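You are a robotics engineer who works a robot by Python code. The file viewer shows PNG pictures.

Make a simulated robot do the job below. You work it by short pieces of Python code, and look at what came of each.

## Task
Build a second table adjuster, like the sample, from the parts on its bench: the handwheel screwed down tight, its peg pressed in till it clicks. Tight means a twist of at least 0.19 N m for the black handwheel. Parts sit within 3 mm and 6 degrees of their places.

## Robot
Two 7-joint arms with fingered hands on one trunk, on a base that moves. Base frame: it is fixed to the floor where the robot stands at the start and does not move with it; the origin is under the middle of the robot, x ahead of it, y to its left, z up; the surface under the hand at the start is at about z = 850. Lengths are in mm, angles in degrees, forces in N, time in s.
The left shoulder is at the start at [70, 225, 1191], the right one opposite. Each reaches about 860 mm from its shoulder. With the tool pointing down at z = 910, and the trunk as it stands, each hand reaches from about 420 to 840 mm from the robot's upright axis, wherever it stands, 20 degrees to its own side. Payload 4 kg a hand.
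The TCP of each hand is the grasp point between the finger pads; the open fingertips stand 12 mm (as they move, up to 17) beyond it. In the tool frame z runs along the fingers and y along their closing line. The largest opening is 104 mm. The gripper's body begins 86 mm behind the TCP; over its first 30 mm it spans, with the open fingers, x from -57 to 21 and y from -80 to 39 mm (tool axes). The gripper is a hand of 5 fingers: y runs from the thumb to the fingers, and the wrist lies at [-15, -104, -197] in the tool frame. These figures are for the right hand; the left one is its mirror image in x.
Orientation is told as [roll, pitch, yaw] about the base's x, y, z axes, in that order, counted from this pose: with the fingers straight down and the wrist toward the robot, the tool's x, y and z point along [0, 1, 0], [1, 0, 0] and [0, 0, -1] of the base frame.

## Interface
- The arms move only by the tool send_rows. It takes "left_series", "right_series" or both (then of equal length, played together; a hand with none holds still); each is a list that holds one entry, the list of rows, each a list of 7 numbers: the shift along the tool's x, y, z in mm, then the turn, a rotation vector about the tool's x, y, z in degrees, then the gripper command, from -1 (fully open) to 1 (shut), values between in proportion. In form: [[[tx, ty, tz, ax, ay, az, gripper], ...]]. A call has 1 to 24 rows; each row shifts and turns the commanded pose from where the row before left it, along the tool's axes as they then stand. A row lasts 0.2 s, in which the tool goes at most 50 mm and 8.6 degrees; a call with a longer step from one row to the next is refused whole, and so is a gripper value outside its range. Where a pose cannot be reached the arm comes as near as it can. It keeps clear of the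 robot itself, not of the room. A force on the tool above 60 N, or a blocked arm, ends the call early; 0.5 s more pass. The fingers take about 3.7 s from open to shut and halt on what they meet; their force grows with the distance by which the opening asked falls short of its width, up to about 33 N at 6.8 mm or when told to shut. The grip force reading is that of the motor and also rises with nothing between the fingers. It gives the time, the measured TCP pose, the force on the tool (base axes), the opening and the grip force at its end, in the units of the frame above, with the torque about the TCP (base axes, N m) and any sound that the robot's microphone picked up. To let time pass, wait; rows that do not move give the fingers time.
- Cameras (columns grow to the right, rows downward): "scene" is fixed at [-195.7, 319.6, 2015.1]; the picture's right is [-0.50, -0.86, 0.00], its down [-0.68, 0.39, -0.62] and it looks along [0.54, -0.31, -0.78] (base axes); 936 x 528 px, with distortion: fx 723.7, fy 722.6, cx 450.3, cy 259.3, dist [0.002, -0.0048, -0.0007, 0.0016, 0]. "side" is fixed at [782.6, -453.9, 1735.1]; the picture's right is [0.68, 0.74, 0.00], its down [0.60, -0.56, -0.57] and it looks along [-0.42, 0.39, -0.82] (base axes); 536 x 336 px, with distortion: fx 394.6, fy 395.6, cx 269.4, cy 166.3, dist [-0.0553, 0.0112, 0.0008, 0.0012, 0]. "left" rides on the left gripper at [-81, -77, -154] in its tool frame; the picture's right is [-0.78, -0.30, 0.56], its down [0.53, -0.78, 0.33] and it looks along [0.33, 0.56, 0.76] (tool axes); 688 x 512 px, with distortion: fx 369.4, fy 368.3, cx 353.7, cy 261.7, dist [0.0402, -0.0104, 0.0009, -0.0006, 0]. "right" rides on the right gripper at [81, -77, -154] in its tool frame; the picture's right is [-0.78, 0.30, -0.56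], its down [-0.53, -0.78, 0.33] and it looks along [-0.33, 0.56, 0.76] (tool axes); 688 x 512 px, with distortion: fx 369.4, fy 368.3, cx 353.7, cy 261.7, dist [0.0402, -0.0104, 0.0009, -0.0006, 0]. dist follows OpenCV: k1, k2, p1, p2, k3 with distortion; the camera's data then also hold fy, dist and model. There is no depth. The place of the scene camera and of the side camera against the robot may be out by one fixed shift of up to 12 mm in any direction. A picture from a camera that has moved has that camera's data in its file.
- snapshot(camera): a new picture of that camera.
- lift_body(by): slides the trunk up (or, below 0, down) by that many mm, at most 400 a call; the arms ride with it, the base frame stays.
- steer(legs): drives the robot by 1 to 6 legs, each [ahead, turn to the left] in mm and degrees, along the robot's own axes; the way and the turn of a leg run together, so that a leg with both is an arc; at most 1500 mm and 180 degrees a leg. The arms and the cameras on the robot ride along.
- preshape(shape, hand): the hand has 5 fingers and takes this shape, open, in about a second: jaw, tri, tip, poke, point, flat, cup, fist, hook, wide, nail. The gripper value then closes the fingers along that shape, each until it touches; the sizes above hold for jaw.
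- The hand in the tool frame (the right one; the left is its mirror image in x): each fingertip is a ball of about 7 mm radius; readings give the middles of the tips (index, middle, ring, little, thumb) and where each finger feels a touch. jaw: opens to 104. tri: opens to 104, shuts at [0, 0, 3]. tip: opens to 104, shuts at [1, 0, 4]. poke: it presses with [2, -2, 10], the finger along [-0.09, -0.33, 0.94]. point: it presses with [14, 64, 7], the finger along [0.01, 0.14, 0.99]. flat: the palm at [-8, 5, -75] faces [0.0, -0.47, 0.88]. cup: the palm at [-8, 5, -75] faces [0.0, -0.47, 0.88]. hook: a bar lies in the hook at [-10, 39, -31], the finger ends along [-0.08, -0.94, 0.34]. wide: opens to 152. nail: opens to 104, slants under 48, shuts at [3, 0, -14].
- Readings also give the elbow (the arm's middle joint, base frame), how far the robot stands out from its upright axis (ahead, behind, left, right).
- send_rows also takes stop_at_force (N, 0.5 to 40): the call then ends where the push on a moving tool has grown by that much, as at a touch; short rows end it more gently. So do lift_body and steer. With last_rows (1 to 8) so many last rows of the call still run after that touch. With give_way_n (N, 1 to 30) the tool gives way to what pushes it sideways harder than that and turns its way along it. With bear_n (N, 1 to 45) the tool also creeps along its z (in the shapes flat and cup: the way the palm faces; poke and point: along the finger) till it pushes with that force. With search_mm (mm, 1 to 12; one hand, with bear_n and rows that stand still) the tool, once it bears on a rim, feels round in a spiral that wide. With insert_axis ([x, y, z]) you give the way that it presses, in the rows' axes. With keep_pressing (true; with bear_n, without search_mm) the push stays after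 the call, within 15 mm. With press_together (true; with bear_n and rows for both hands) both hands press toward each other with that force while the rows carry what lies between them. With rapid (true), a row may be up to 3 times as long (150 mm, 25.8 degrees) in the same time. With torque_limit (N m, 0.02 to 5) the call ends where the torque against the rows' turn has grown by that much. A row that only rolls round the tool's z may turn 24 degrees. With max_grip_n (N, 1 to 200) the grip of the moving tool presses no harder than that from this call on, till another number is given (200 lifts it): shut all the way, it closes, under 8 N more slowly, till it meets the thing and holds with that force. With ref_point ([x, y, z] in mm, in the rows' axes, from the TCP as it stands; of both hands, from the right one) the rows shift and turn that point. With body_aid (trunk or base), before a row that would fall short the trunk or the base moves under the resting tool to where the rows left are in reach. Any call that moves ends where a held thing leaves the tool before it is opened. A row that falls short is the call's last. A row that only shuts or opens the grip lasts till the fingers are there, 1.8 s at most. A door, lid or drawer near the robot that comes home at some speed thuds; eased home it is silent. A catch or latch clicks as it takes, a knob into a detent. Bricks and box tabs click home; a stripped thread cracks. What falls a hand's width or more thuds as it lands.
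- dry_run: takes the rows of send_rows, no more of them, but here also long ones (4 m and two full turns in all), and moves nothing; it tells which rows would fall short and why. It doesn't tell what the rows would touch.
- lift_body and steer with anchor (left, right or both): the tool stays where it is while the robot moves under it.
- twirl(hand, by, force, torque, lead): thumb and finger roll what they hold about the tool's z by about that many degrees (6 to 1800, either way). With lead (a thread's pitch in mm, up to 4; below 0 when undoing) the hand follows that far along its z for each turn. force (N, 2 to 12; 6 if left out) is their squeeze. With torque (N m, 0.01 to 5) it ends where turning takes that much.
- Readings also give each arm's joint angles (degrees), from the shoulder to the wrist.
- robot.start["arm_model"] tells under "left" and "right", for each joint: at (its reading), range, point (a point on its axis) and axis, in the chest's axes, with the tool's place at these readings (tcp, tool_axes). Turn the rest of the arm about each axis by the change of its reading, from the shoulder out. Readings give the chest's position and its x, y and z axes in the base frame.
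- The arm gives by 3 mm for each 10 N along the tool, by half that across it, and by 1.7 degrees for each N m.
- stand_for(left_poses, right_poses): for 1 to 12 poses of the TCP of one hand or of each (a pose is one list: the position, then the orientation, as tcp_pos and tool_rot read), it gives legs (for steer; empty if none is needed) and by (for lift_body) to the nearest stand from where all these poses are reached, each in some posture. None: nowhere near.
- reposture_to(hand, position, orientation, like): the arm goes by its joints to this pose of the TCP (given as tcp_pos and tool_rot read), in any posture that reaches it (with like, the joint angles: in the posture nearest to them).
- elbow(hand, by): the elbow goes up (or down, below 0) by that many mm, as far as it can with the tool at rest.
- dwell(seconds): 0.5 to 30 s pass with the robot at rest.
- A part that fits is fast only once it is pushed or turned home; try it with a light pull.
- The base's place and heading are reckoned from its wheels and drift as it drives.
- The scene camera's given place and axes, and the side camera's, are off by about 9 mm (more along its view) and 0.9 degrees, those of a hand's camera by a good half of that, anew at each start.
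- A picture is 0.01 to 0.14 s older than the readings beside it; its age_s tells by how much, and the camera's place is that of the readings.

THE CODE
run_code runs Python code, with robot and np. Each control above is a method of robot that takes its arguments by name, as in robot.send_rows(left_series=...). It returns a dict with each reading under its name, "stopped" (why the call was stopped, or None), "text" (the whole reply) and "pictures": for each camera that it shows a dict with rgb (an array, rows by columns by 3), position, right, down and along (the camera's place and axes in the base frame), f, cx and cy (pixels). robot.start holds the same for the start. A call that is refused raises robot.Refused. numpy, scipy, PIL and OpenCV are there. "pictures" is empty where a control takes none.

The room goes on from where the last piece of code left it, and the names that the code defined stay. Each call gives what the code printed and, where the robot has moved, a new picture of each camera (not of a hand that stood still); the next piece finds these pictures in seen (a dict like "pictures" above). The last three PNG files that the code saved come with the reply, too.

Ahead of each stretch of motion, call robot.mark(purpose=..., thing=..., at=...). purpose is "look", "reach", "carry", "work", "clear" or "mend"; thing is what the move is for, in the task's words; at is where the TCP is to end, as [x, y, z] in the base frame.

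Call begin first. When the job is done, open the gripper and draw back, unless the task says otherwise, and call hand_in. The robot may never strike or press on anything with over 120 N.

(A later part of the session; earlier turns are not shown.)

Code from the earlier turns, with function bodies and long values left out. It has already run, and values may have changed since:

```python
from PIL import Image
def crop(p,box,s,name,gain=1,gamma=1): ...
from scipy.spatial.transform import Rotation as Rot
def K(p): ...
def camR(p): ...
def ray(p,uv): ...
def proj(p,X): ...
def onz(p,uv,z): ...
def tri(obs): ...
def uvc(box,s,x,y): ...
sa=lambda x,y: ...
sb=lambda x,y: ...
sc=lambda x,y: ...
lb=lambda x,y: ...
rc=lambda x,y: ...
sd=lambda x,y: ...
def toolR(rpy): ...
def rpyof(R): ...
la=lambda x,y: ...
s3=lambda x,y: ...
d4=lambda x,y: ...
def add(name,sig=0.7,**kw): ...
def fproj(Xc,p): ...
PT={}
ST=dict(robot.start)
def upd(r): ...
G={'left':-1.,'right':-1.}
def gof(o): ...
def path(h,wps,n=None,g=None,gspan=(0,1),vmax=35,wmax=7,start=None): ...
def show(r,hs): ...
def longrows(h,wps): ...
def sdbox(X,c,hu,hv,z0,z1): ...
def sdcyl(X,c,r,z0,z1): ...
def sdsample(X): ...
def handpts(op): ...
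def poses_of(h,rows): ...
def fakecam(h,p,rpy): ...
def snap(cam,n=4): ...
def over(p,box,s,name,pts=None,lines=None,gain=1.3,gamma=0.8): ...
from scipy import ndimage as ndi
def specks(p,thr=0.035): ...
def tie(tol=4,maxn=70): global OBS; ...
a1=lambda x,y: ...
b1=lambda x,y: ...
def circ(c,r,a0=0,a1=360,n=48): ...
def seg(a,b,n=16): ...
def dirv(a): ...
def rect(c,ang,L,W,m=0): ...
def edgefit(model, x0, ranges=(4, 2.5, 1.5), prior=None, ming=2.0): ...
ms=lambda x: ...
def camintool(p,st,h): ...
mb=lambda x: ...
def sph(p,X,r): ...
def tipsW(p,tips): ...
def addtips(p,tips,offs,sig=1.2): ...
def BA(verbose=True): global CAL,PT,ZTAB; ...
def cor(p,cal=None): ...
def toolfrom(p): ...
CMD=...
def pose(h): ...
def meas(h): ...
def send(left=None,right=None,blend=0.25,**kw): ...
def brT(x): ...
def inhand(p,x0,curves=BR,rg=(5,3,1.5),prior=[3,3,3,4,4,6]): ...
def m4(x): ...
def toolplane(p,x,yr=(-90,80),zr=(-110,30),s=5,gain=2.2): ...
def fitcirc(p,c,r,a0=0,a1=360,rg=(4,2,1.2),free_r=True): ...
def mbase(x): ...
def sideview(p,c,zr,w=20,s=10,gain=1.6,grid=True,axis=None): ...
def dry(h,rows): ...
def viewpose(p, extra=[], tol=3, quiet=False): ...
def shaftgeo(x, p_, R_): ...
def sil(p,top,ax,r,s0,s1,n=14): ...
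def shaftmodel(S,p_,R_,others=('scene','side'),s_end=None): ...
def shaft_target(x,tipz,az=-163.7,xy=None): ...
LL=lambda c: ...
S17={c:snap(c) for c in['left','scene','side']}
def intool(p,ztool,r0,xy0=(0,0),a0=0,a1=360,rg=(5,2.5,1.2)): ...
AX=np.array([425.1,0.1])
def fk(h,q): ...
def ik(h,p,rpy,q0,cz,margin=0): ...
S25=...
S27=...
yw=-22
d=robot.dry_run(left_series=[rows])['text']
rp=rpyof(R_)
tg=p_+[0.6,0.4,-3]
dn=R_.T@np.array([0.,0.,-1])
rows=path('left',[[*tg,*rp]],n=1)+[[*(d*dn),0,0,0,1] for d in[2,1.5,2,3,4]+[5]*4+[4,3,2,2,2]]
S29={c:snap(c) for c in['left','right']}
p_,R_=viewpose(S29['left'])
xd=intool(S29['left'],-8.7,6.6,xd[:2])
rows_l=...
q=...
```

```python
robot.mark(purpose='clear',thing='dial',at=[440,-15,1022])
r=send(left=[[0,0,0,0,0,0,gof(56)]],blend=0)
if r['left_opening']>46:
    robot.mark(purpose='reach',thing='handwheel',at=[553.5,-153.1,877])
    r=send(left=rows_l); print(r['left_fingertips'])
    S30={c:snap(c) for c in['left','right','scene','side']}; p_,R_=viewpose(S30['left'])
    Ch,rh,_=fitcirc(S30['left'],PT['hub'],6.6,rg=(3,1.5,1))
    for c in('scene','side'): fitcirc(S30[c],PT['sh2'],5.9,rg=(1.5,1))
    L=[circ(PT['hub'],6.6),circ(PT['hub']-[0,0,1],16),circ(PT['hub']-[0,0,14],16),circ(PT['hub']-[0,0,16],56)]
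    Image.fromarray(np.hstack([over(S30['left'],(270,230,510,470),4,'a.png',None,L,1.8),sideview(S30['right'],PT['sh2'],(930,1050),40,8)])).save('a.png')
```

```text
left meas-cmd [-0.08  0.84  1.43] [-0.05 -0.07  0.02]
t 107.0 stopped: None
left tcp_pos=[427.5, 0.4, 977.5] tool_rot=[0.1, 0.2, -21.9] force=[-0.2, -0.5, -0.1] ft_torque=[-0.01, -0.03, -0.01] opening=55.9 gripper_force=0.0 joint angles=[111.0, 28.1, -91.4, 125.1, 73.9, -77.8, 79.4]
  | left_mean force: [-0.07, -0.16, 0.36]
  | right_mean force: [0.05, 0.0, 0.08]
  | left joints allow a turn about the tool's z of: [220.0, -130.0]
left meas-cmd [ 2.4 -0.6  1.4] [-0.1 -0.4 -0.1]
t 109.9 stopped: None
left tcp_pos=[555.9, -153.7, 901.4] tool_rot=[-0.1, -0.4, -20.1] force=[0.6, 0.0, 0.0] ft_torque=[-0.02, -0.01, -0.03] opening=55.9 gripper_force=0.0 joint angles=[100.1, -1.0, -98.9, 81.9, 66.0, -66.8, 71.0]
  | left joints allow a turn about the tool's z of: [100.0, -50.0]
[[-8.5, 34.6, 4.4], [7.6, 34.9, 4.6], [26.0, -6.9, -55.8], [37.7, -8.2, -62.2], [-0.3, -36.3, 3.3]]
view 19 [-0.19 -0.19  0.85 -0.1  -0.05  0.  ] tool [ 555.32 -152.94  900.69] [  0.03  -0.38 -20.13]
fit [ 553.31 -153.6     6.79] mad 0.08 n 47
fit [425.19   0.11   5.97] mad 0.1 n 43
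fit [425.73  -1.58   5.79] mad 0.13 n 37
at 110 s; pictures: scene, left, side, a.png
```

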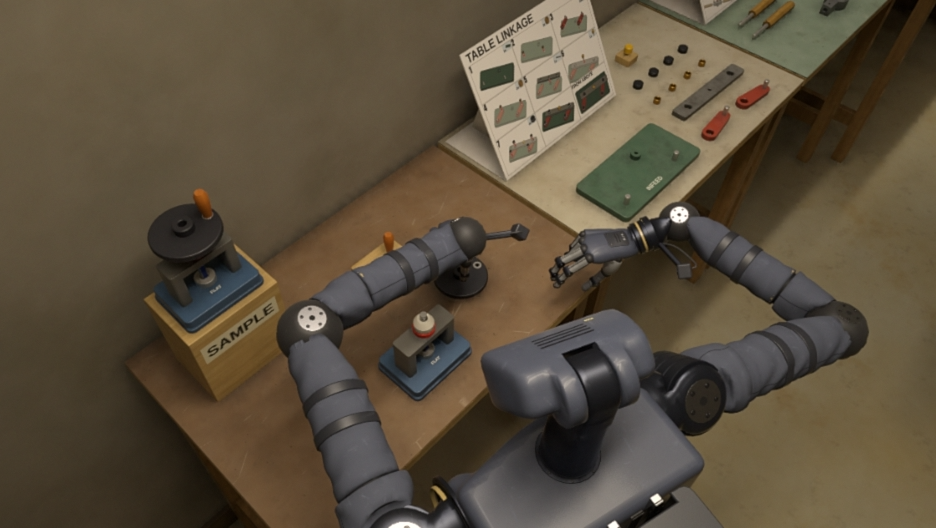

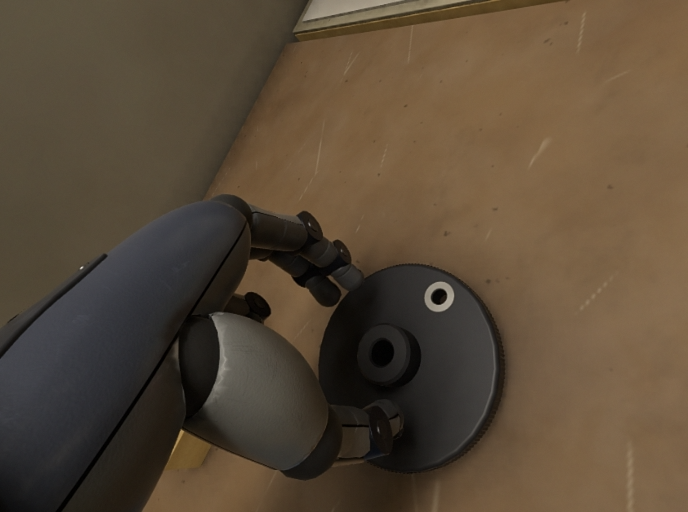

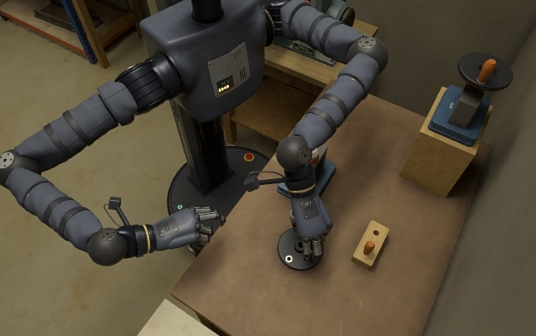

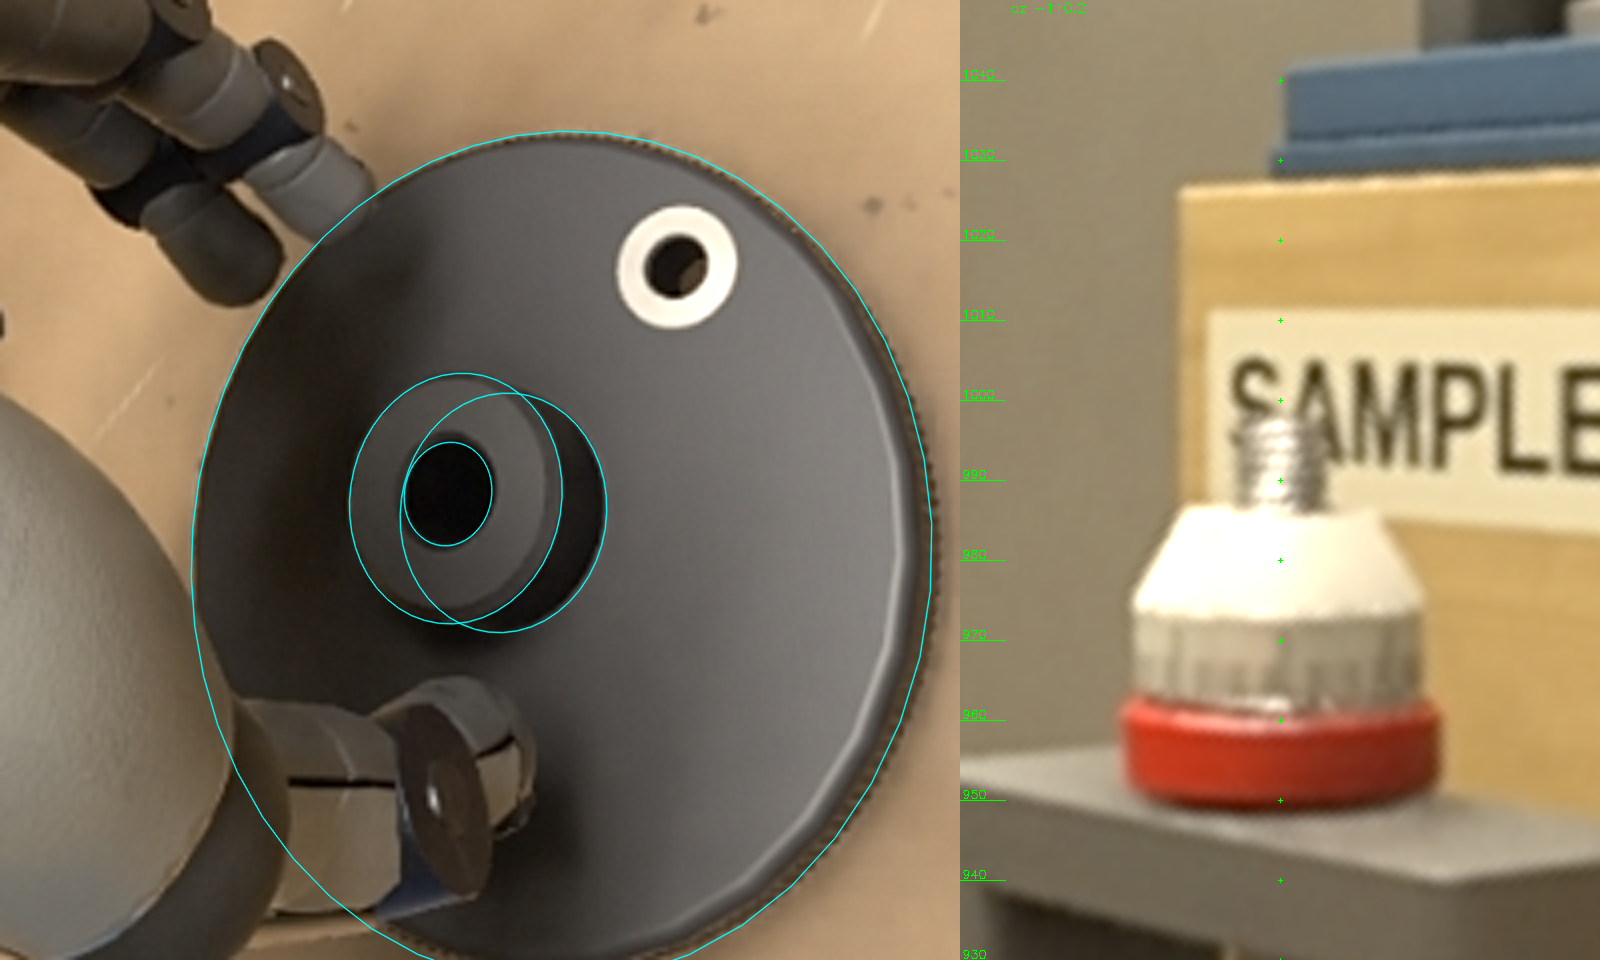

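```python
CMD['left']=(p_,rpyof(R_))
gw=np.r_[553.4,-153.3,882]+0.2*dirv(70)+1.3*dirv(-20)
rows=path('left',[[*gw,0,0,-20]],n=4)+[[0,0,d,0,0,0,G['left']] for d in(2,1.5,1.5,1.5)]
r=send(left=rows,stop_at_force=2.5)
p=snap('left'); p_,R_=viewpose(p); rel=R_.T@(PT['hub']-p_); print(rel)
if np.hypot(*rel[:2])<3.2 and p_[2]<880:
    r=send(left=[[0,0,0,0,0,0,1]],max_grip_n=20,bear_n=2); print(r['left_fingertips'])
    S31={'left':snap('left')}; p_,R_=viewpose(S31['left']); CMD['left']=(p_,rpyof(R_)); zh=(R_.T@(PT['hub']-p_))[2]; print(zh)
    robot.mark(purpose='carry',thing='handwheel',at=[426,0,1025])
    r=send(left=[[0,0,-d,0,0,0,1] for d in(3,5,5,3)]); print(r['left_fingertips'])
    S32={c:snap(c) for c in['left']}
    Image.fromarray(np.hstack([crop(s['left'],(270,230,510,470),4,'a.png',1.8,.8) for s in(S31,S32)])).save('a.png')
```

```text
left meas-cmd [-0.99 -1.24  2.2 ] [-0.4  0.1  0.3]
t 112.3 stopped: stopped in row 8 (left hand): the force on the tool changed by as much as was asked; the commanded pose now lies on the row's line, as far along as the tool got
left tcp_pos=[553.7, -154.8, 877.7] tool_rot=[-0.4, 0.1, -19.7] force=[0.0, -0.3, -0.3] ft_torque=[0.02, 0.01, -0.05] opening=56.2 gripper_force=0.1 joint angles=[97.7, -1.5, -100.0, 81.6, 63.8, -65.9, 72.6]
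  | left_touch: [-, [12.9, 33.5, 11.9], -, -, -]
  | left joints allow a turn about the tool's z of: [100.0, -50.0]
  | stopped in row 8 (left hand): the force on the tool changed by as much as was asked; the commanded pose now lies on the row's line, as far along as the tool got
view 16 [-0.59 -0.73  1.54  0.05 -0.05  0.02] tool [ 553.52 -155.11  876.72] [ -0.3    0.04 -19.69]
[ 1.88 -0.72 -1.39]
left meas-cmd [-0.5  0.1 -0.1] [ 0. -0.  0.]
t 114.4 stopped: None
left tcp_pos=[553.2, -154.7, 877.6] tool_rot=[-0.4, 0.1, -19.7] force=[2.2, -0.1, 0.5] ft_torque=[-0.06, -0.05, 0.0] opening=21.9 gripper_force=20.1 joint angles=[97.6, -1.5, -100.0, 81.7, 63.7, -66.0, 72.7]
  | left_touch: [[-7.4, 13.8, 3.8], [8.4, 14.2, 3.5], -, -, [-0.4, -16.1, 2.5]]
  | left joints allow a turn about the tool's z of: [100.0, -50.0]
[[-8.1, 15.6, 3.4], [8.7, 19.0, 4.3], [24.4, -7.7, -61.0], [35.6, -7.6, -66.0], [-0.6, -20.6, 3.3]]
view 17 [-0.47 -0.93  1.49  0.02 -0.06  0.04] tool [ 552.94 -155.11  876.64] [ -0.27   0.08 -19.68]
-1.4745851821484945
left meas-cmd [ 0.11  0.25 -0.54] [-0.23  0.12 -0.02]
t 115.6 stopped: None
left tcp_pos=[553.1, -154.8, 892.1] tool_rot=[-0.5, 0.2, -19.7] force=[1.0, 0.6, -2.8] ft_torque=[0.01, 0.03, -0.02] opening=21.5 gripper_force=19.9 joint angles=[98.8, -1.3, -98.7, 81.7, 65.1, -67.1, 71.6]
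  | left_touch: [[-7.2, 12.0, 4.3], [6.9, 13.9, 4.2], -, -, [1.2, -15.9, 3.6]]
  | left joints allow a turn about the tool's z of: [100.0, -50.0]
[[-8.4, 15.7, 3.5], [8.7, 19.0, 4.3], [25.5, -5.9, -64.9], [37.0, -4.9, -71.3], [-0.6, -20.6, 3.3]]
at 116 s; pictures: scene, left, side, a.png
```

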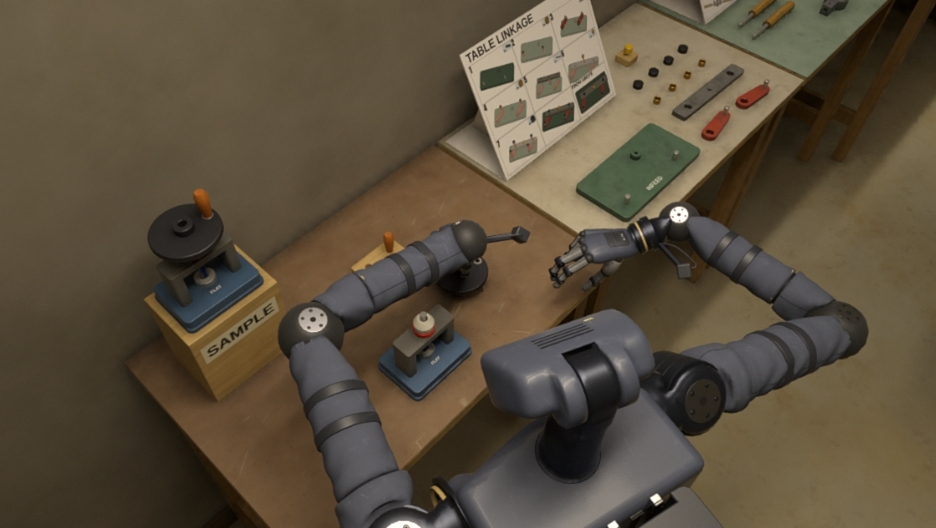

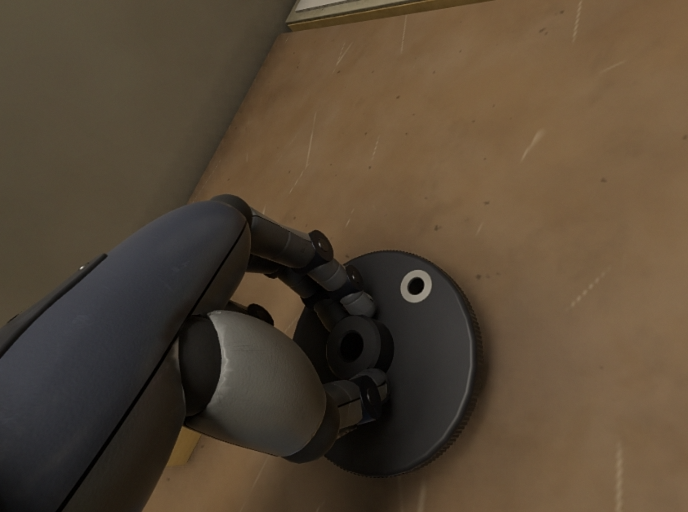

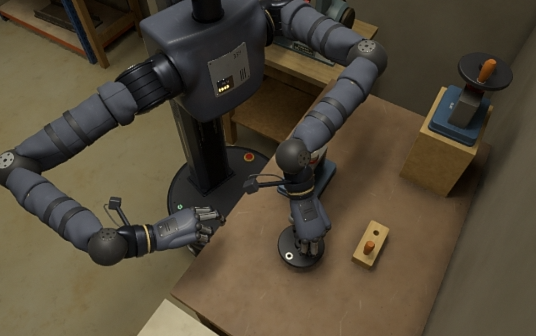

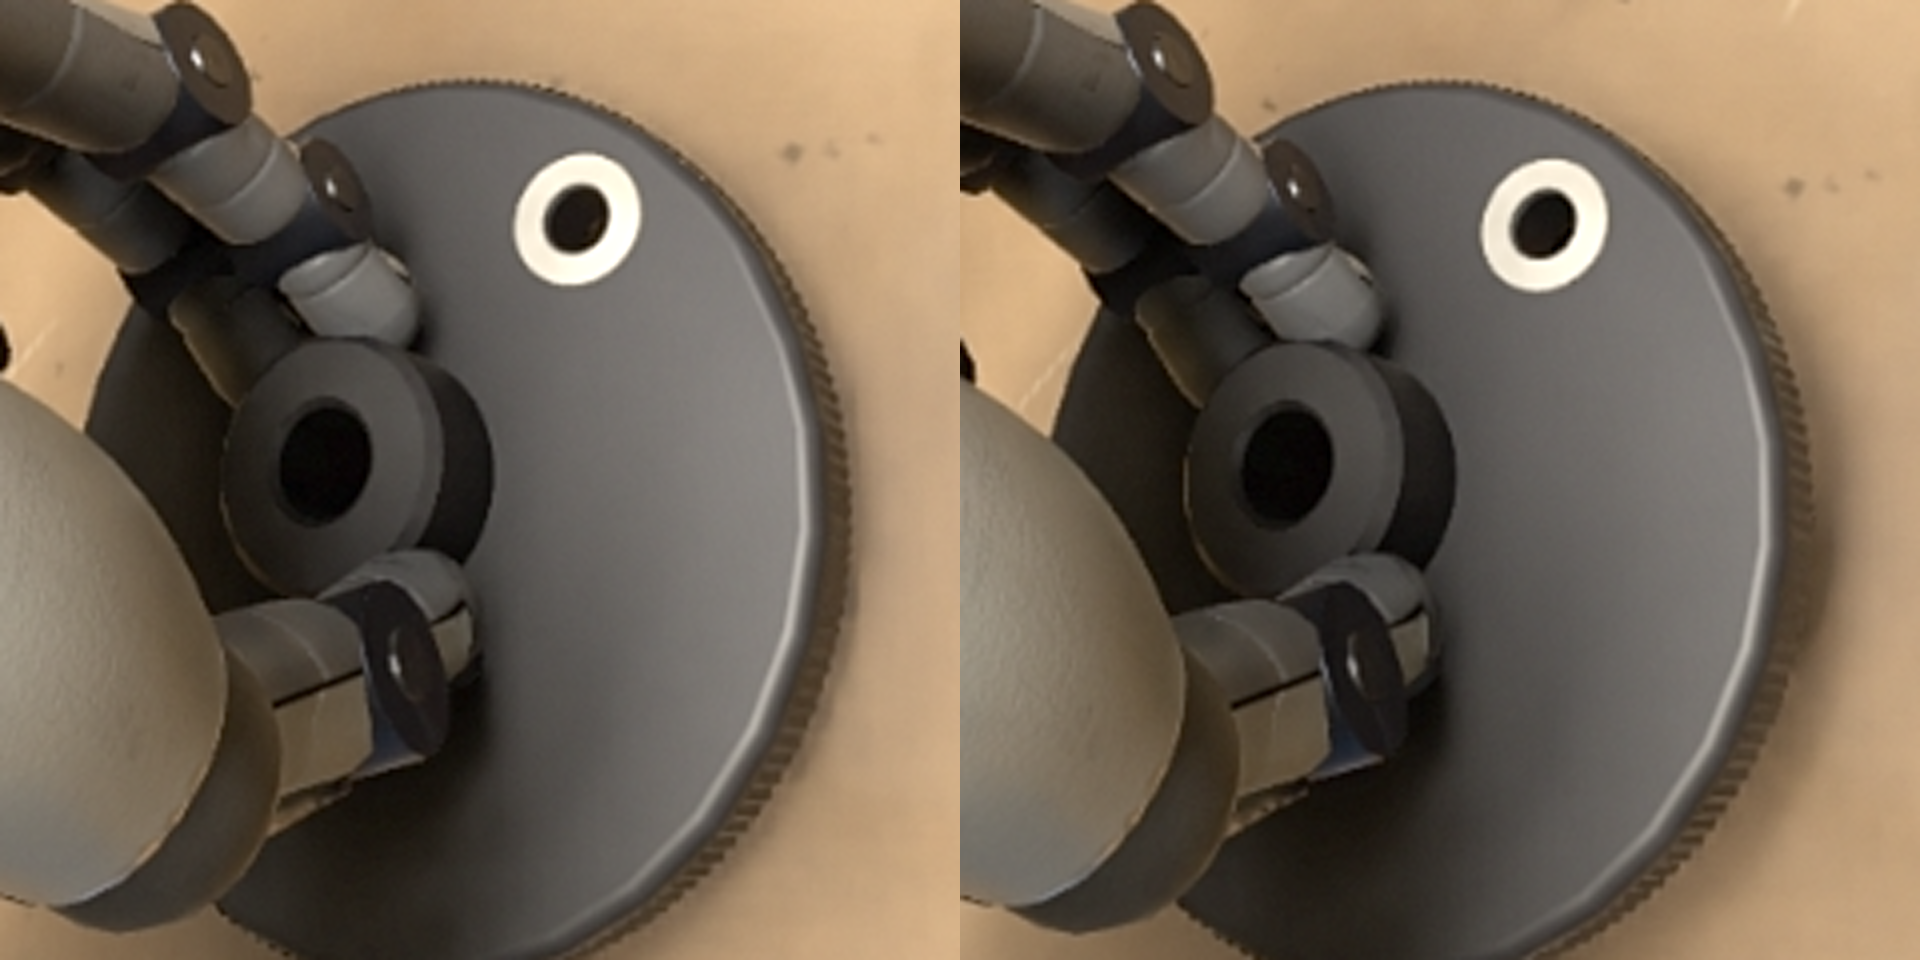

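```python
intool(S31['left'],-1.5,6.7,(0.5,-1)); xw=intool(S32['left'],-1.3,6.7,(0.5,-1))
p_,R_=viewpose(S32['left']); CMD['left']=(p_,rpyof(R_))
yw=50; tg=np.r_[424.9,0.1,1032]-toolR([0,0,yw])@np.r_[xw[:2],0]
rows=path('left',[[545,-145,945,0,0,-12],[505,-97,1020,0,0,14],[455,-37,1042,0,0,38],[*tg,0,0,yw]],n=17)
for p,R,o in poses_of('left',rows): print(round(np.linalg.norm(p[:2]-AX)),round(p[2]-28.5),end=' | ')
d=robot.dry_run(left_series=[rows])['text']; print(d)
if d.startswith('every'):
    r=send(left=rows)
    S33={c:snap(c) for c in['left','right','side','scene']}; p_,R_=viewpose(S33['left']); xw=intool(S33['left'],-1.3,6.7,xw[:2]); print('wheel',R_@np.r_[xw[:2],28.7]+p_)
    Image.fromarray(sideview(S33['right'],PT['sh2'],(930,1050),70,9)).save('a.png')
```

```text
fit [ 1.6  -0.51  6.75] mad 0.15 n 46
fit [ 1.62 -0.84  6.71] mad 0.1 n 44
view 16 [-0.41 -0.39  0.67  0.02  0.04  0.06] tool [ 553.35 -154.49  891.52] [ -0.35   0.1  -19.66]
199 876 | 196 892 | 191 909 | 184 925 | 175 942 | 163 959 | 150 974 | 135 986 | 119 995 | 103 1002 | 86 1008 | 69 1012 | 52 1013 | 37 1013 | 23 1010 | 11 1007 | 2 1004 | every row is in reach
left fingertips at the last pose, as now bent (base frame): [[444.0, 6.0, 1031.0], [433.0, 19.0, 1031.0], [405.0, 12.0, 1100.0], [396.0, 20.0, 1106.0], [414.0, -16.0, 1032.0]]
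left meas-cmd [ 0.12 -0.3   3.2 ] [ 0.  -0.4 -0.3]
t 119.5 stopped: None
left tcp_pos=[426.8, -0.6, 1035.2] tool_rot=[0.0, -0.4, 49.7] force=[-0.1, 0.0, -2.9] ft_torque=[-0.02, -0.01, -0.02] opening=21.1 gripper_force=20.2 joint angles=[132.2, 4.4, -102.9, 102.3, 105.5, -103.2, 137.6]
  | left_touch: [[-7.0, 11.6, 3.8], [6.5, 14.0, 4.5], -, -, [-0.3, -15.9, 2.9]]
  | left joints allow a turn about the tool's z of: [280.0, -60.0]
view 17 [ 0.88 -0.87 -0.12  0.05  0.07 -0.07] tool [ 426.5    -0.79 1033.73] [ 0.03 -0.37 49.72]
fit [ 1.26 -0.87  6.7 ] mad 0.26 n 46
wheel [ 425.08   -0.49 1005.03]
at 119 s; pictures: scene, left, side, a.png
```

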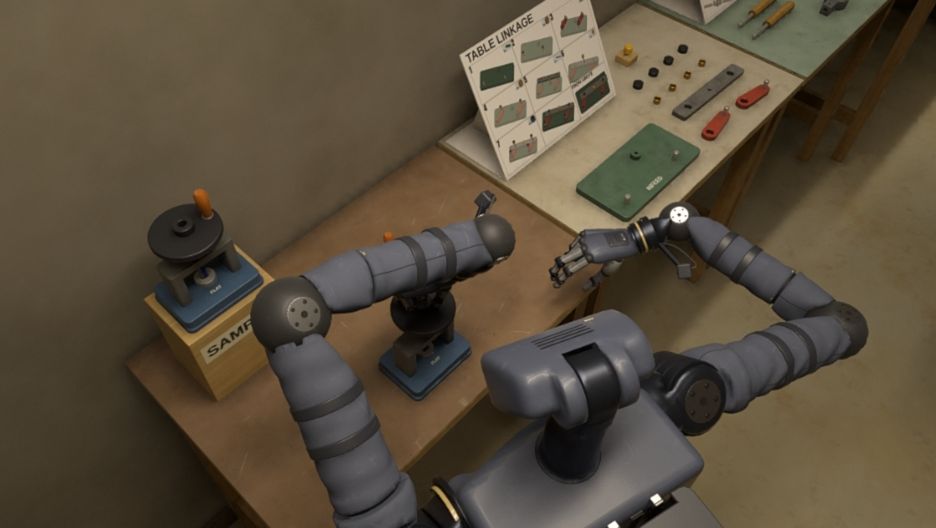

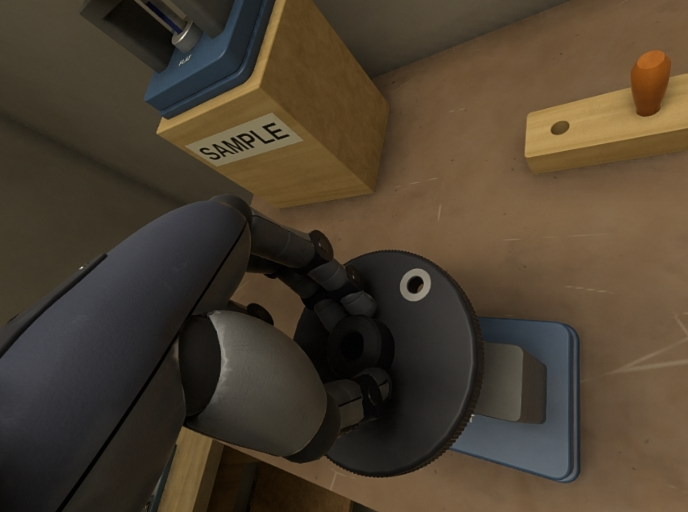

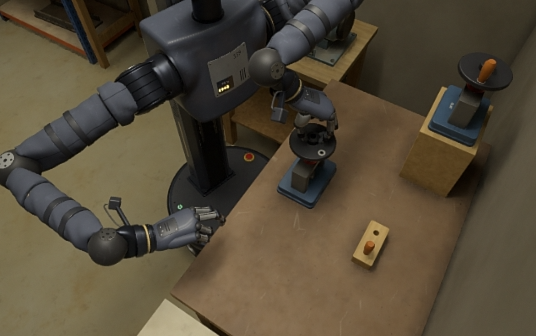

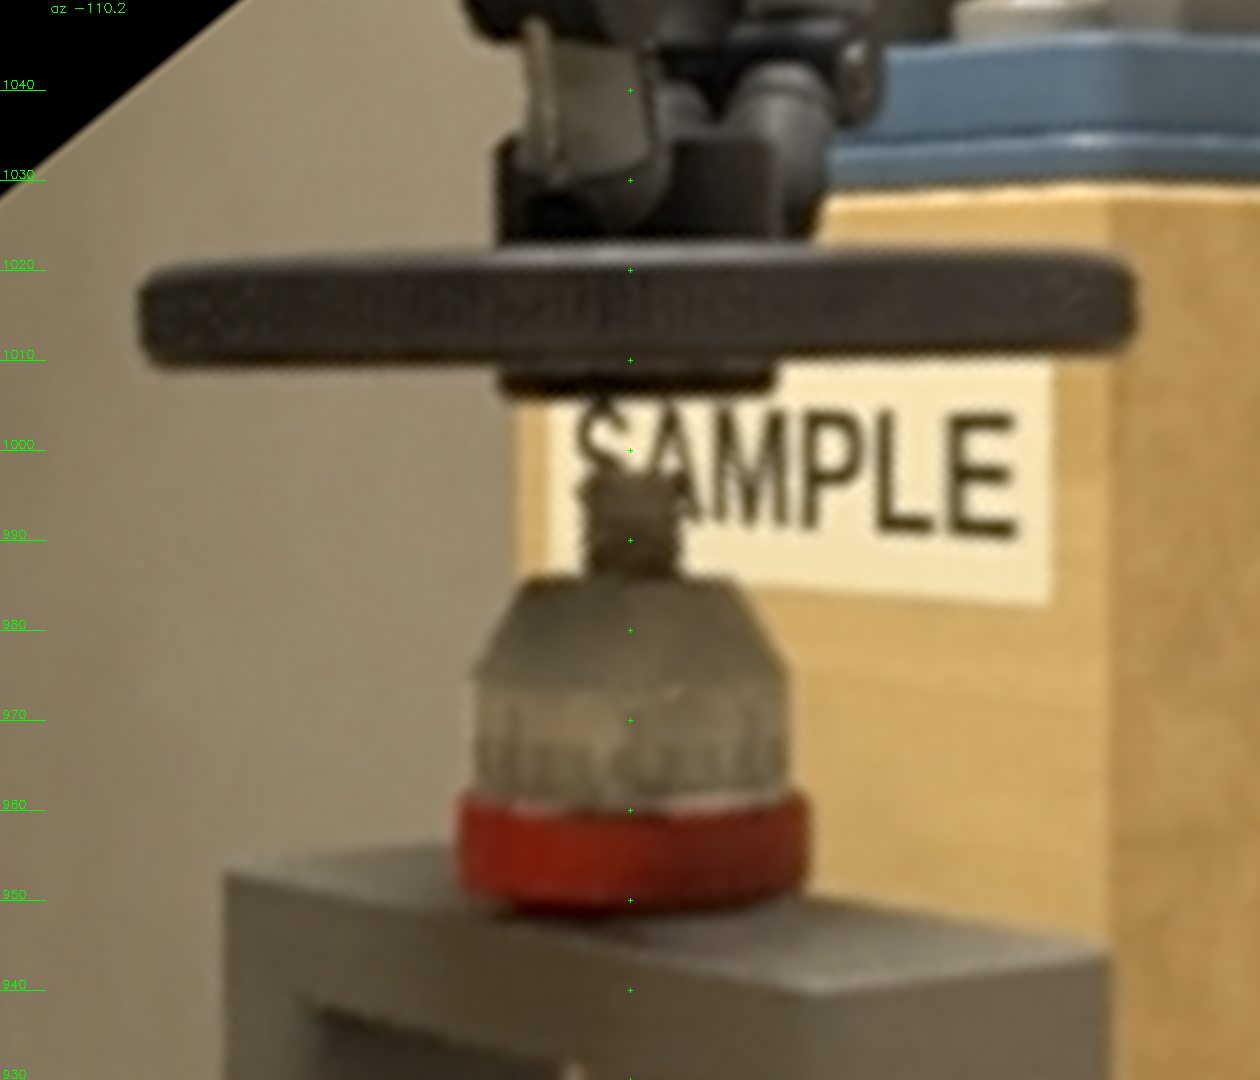

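```python
CMD['left']=(p_,rpyof(R_))
rp=np.array([0.3,0.55,49.7]); tg=p_+[0.0,0.4,-4]; dn=toolR(rp).T@np.array([0.,0.,-1])
rows=path('left',[[*tg,*rp]],n=1)+[[*(d*dn),0,0,0,1] for d in[2]+[1.5]*9]
r=send(left=rows,stop_at_force=4)
def look(name='a.png'):
    S={c:snap(c) for c in['left','right']}; p_,R_=viewpose(S['left'])
    Image.fromarray(np.hstack([sideview(S['right'],PT['sh2'],(940,1050),62,8),crop(S['left'],(280,245,500,465),4,name,1.8,.8)])).save(name); return S,p_,R_
S34,p_,R_=look(); xw=intool(S34['left'],-1.3,6.7,xw[:2]); print('wheel',R_@np.r_[xw[:2],28.7]+p_)
```

```text
left meas-cmd [-0.9   0.39 10.07] [0.1  0.05 0.  ]
t 121.4 stopped: stopped in row 7 (left hand): the force on the tool changed by as much as was asked; the commanded pose now lies on the row's line, as far along as the tool got
left tcp_pos=[425.6, -0.0, 1024.3] tool_rot=[0.4, 0.6, 49.7] force=[-0.3, -0.2, -1.7] ft_torque=[0.01, -0.03, 0.0] opening=21.2 gripper_force=20.4 joint angles=[131.0, 4.7, -103.2, 102.7, 105.3, -102.4, 137.8]
  | left_touch: [[-6.5, 12.0, 4.0], [9.3, 14.2, 4.3], -, -, [1.7, -15.9, 3.7]]
  | left joints allow a turn about the tool's z of: [290.0, -70.0]
  | stopped in row 7 (left hand): the force on the tool changed by as much as was asked; the commanded pose now lies on the row's line, as far along as the tool got
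view 15 [ 0.34  0.6  -0.36 -0.03  0.    0.  ] tool [ 427.13   -0.14 1024.56] [ 0.38  0.73 49.71]
fit [ 1.95 -0.74  6.76] mad 0.18 n 45
wheel [424.78   0.39 995.89]
at 121 s; pictures: scene, left, side, a.png
```

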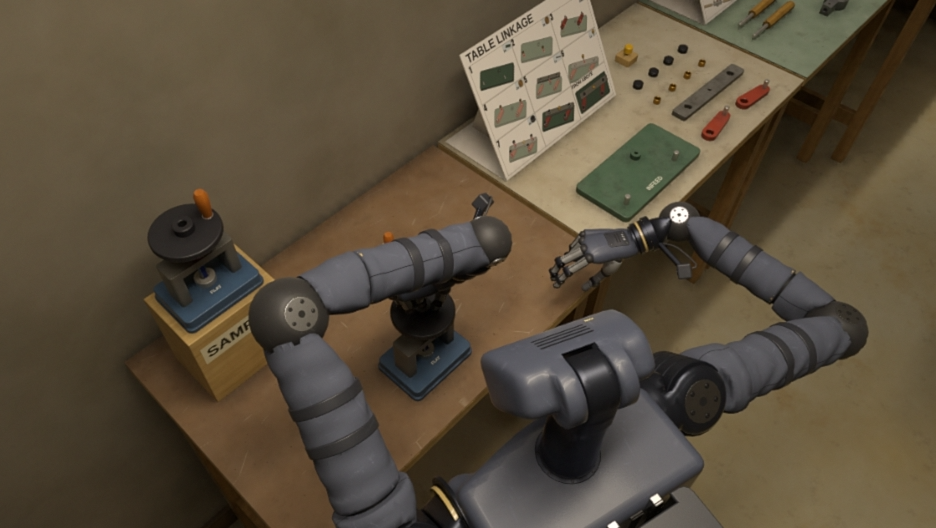

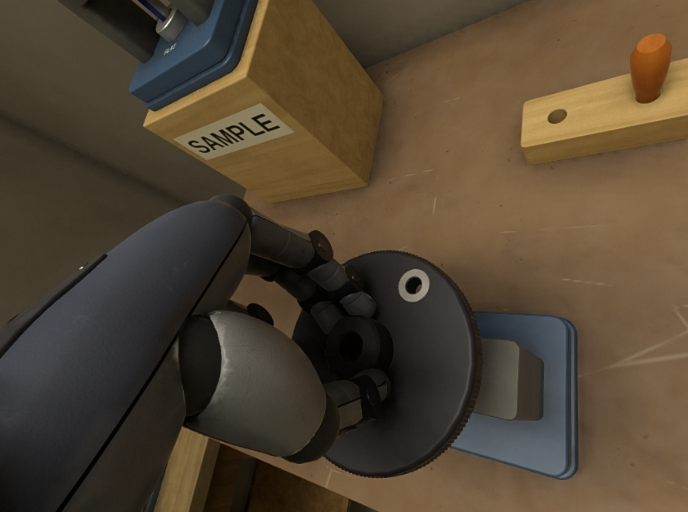

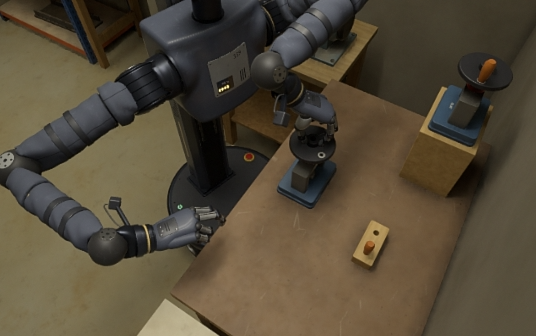

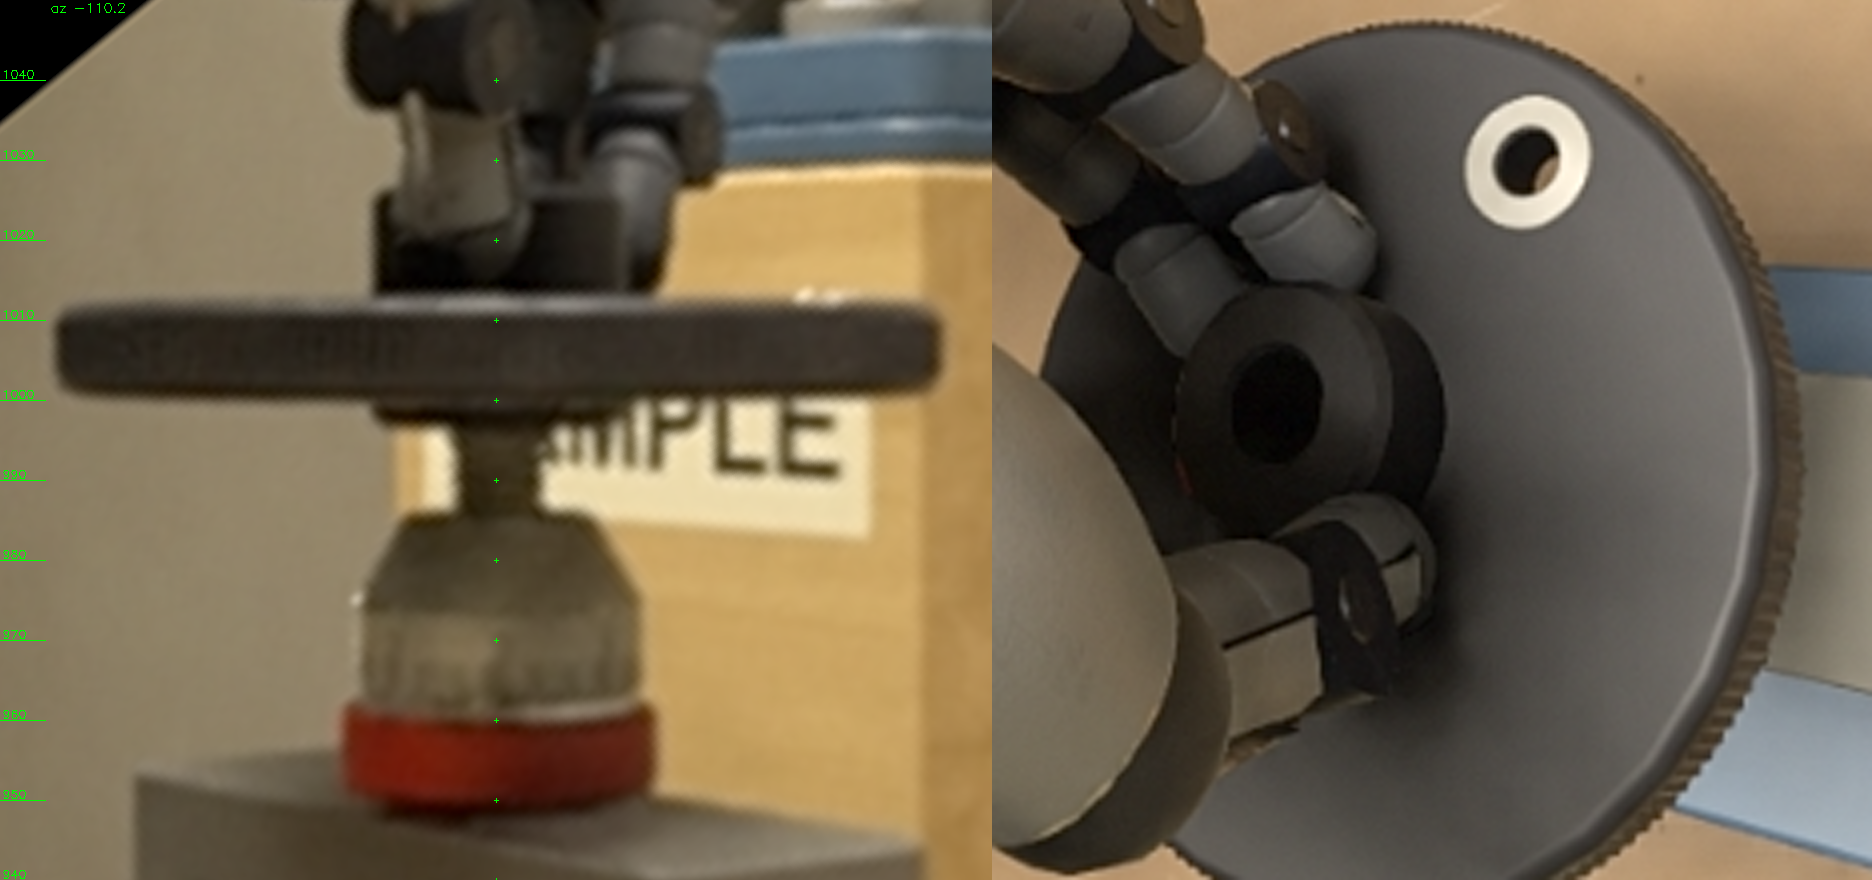

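```python
CMD['left']=(p_,rpyof(R_))
robot.mark(purpose='work',thing='handwheel',at=[426,0,1012])
def turnrows(angs,c,ax,g=1):
    rows=[]
    for a in angs:
        Rr=Rot.from_rotvec(np.radians(a)*ax).as_matrix(); rows.append([float(v) for v in[*(c-Rr@c),*(a*ax),g]])
    return rows
axv=R_.T@np.array([0,0,-1.]); cw=np.array([1.9,-0.8,28.7])
r=send(left=turnrows([2,6]+[8.3]*10+[5],cw,axv),bear_n=4,torque_limit=0.15)
S35,p_,R_=look(); xw=intool(S35['left'],-1.3,6.7,xw[:2]); print('wheel',R_@np.r_[xw[:2],28.7]+p_)
```

```text
left meas-cmd [-0.57  0.17 -0.66] [-0.18 -0.03  0.09]
t 124.4 stopped: None
left tcp_pos=[423.5, -1.8, 1023.9] tool_rot=[0.2, 0.7, -46.2] force=[1.0, -1.1, 0.2] ft_torque=[-0.12, -0.06, 0.03] opening=21.1 gripper_force=20.2 joint angles=[114.9, 33.4, -88.5, 119.7, 90.3, -66.0, 45.7]
  | left_touch: [[-7.7, 12.9, 5.9], [8.0, 14.8, 4.5], -, -, [0.9, -17.0, 2.5]]
  | left joints allow a turn about the tool's z of: [190.0, -160.0]
view 39 [ 1.93  0.02 -0.73  0.03 -0.08 -0.02] tool [ 423.52   -0.98 1024.32] [  0.37   0.81 -46.23]
fit [ 1.96 -0.91  6.74] mad 0.17 n 46
wheel [424.16   1.45 995.65]
at 124 s; pictures: scene, left, side, a.png
```

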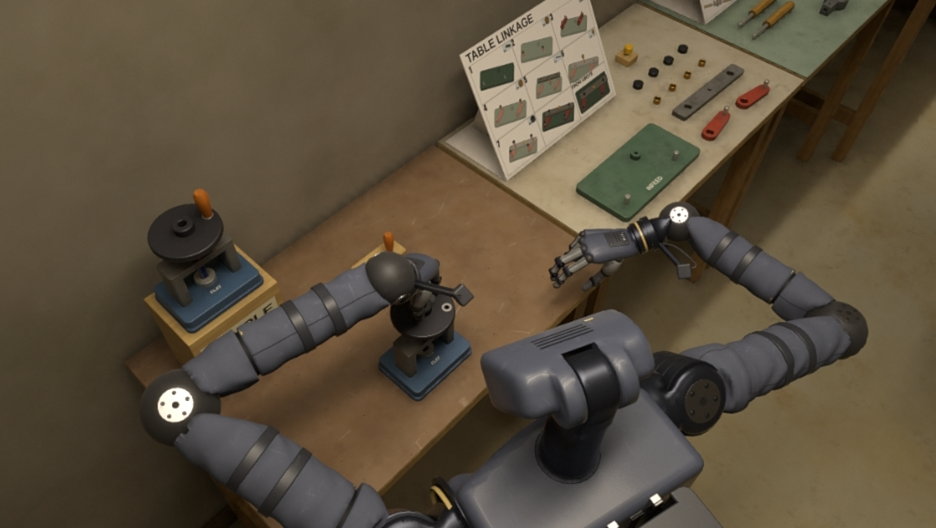

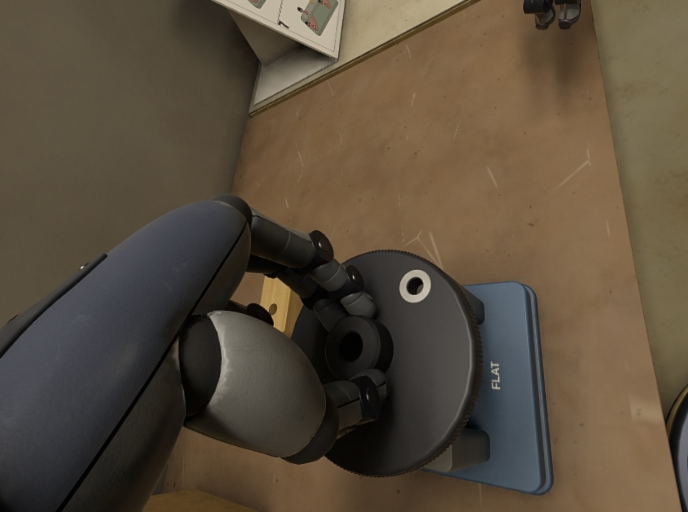

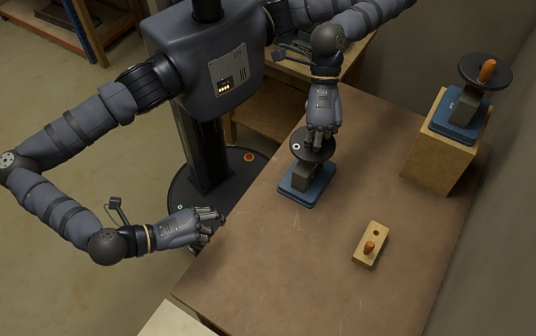

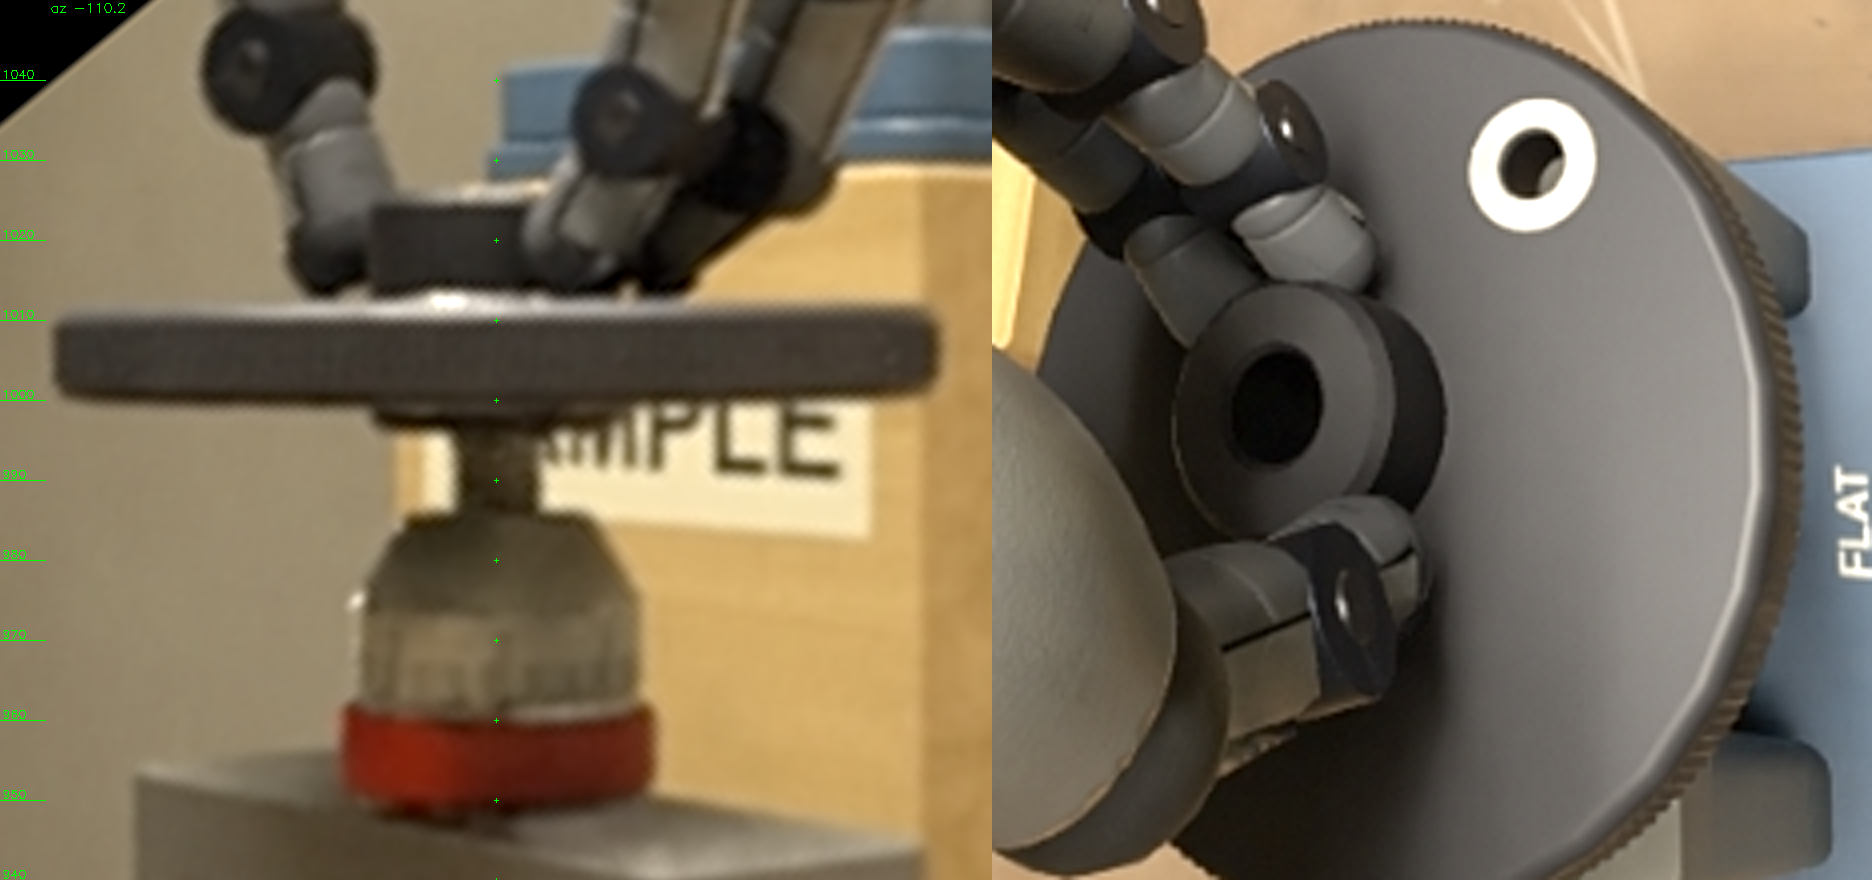

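```python
CMD['left']=(p_,rpyof(R_))
r=send(left=[[0,0,0,0,0,0,gof(42)]],blend=0)
S36,p_,R_=look()
def wheelz(p):
    # edges of the wheel's rim and of the bearing in the right camera's side view
    s=8;a=sideview(p,PT['sh2'],(940,1050),62,s,gain=1,grid=False).astype(float).mean(2); out=[]
    for u0,u1 in((-50,-30),(30,50)):
        pr=ndi.gaussian_filter1d(np.log(a[:,(u0+62)*s:(u1+62)*s].mean(1)),3,order=1); k=int((1050-1004)*s)+pr[int((1050-1004)*s):int((1050-986.5)*s)].argmax(); out.append(1050-k/s)
    pr=ndi.gaussian_filter1d(a[:,(30+62)*s:(45+62)*s].mean(1),4,order=1); k=int(95*s)+pr[int(95*s):].argmin(); out.append(1050-k/s)
    return np.array(out)
for S in(S34,S35,S36): print(wheelz(S['right']))
```

```text
left meas-cmd [-0.72 -0.32  0.88] [-0.27 -0.21 -0.07]
t 125.9 stopped: None
left tcp_pos=[422.8, -1.3, 1025.2] tool_rot=[0.1, 0.6, -46.3] force=[1.0, -0.4, 1.0] ft_torque=[-0.06, -0.02, 0.02] opening=41.9 gripper_force=0.1 joint angles=[114.9, 33.5, -88.5, 119.8, 90.2, -65.9, 45.8]
  | left_mean force: [0.16, 0.0, 2.2]
  | left_touch: [[-11.6, 30.9, 11.6], -, -, -, [-1.0, -15.5, 1.9]]
  | right_mean force: [0.12, -0.09, -0.04]
  | left joints allow a turn about the tool's z of: [190.0, -160.0]
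view 35 [ 0.98  0.18 -0.57 -0.06  0.04 -0.04] tool [ 422.44   -0.95 1023.73] [  0.38   0.7  -46.28]
[1000.62 1000.75  941.75]
[ 999.88 1000.25  941.62]
[999.62 999.62 941.5 ]
at 126 s; pictures: scene, left, side, a.png
```

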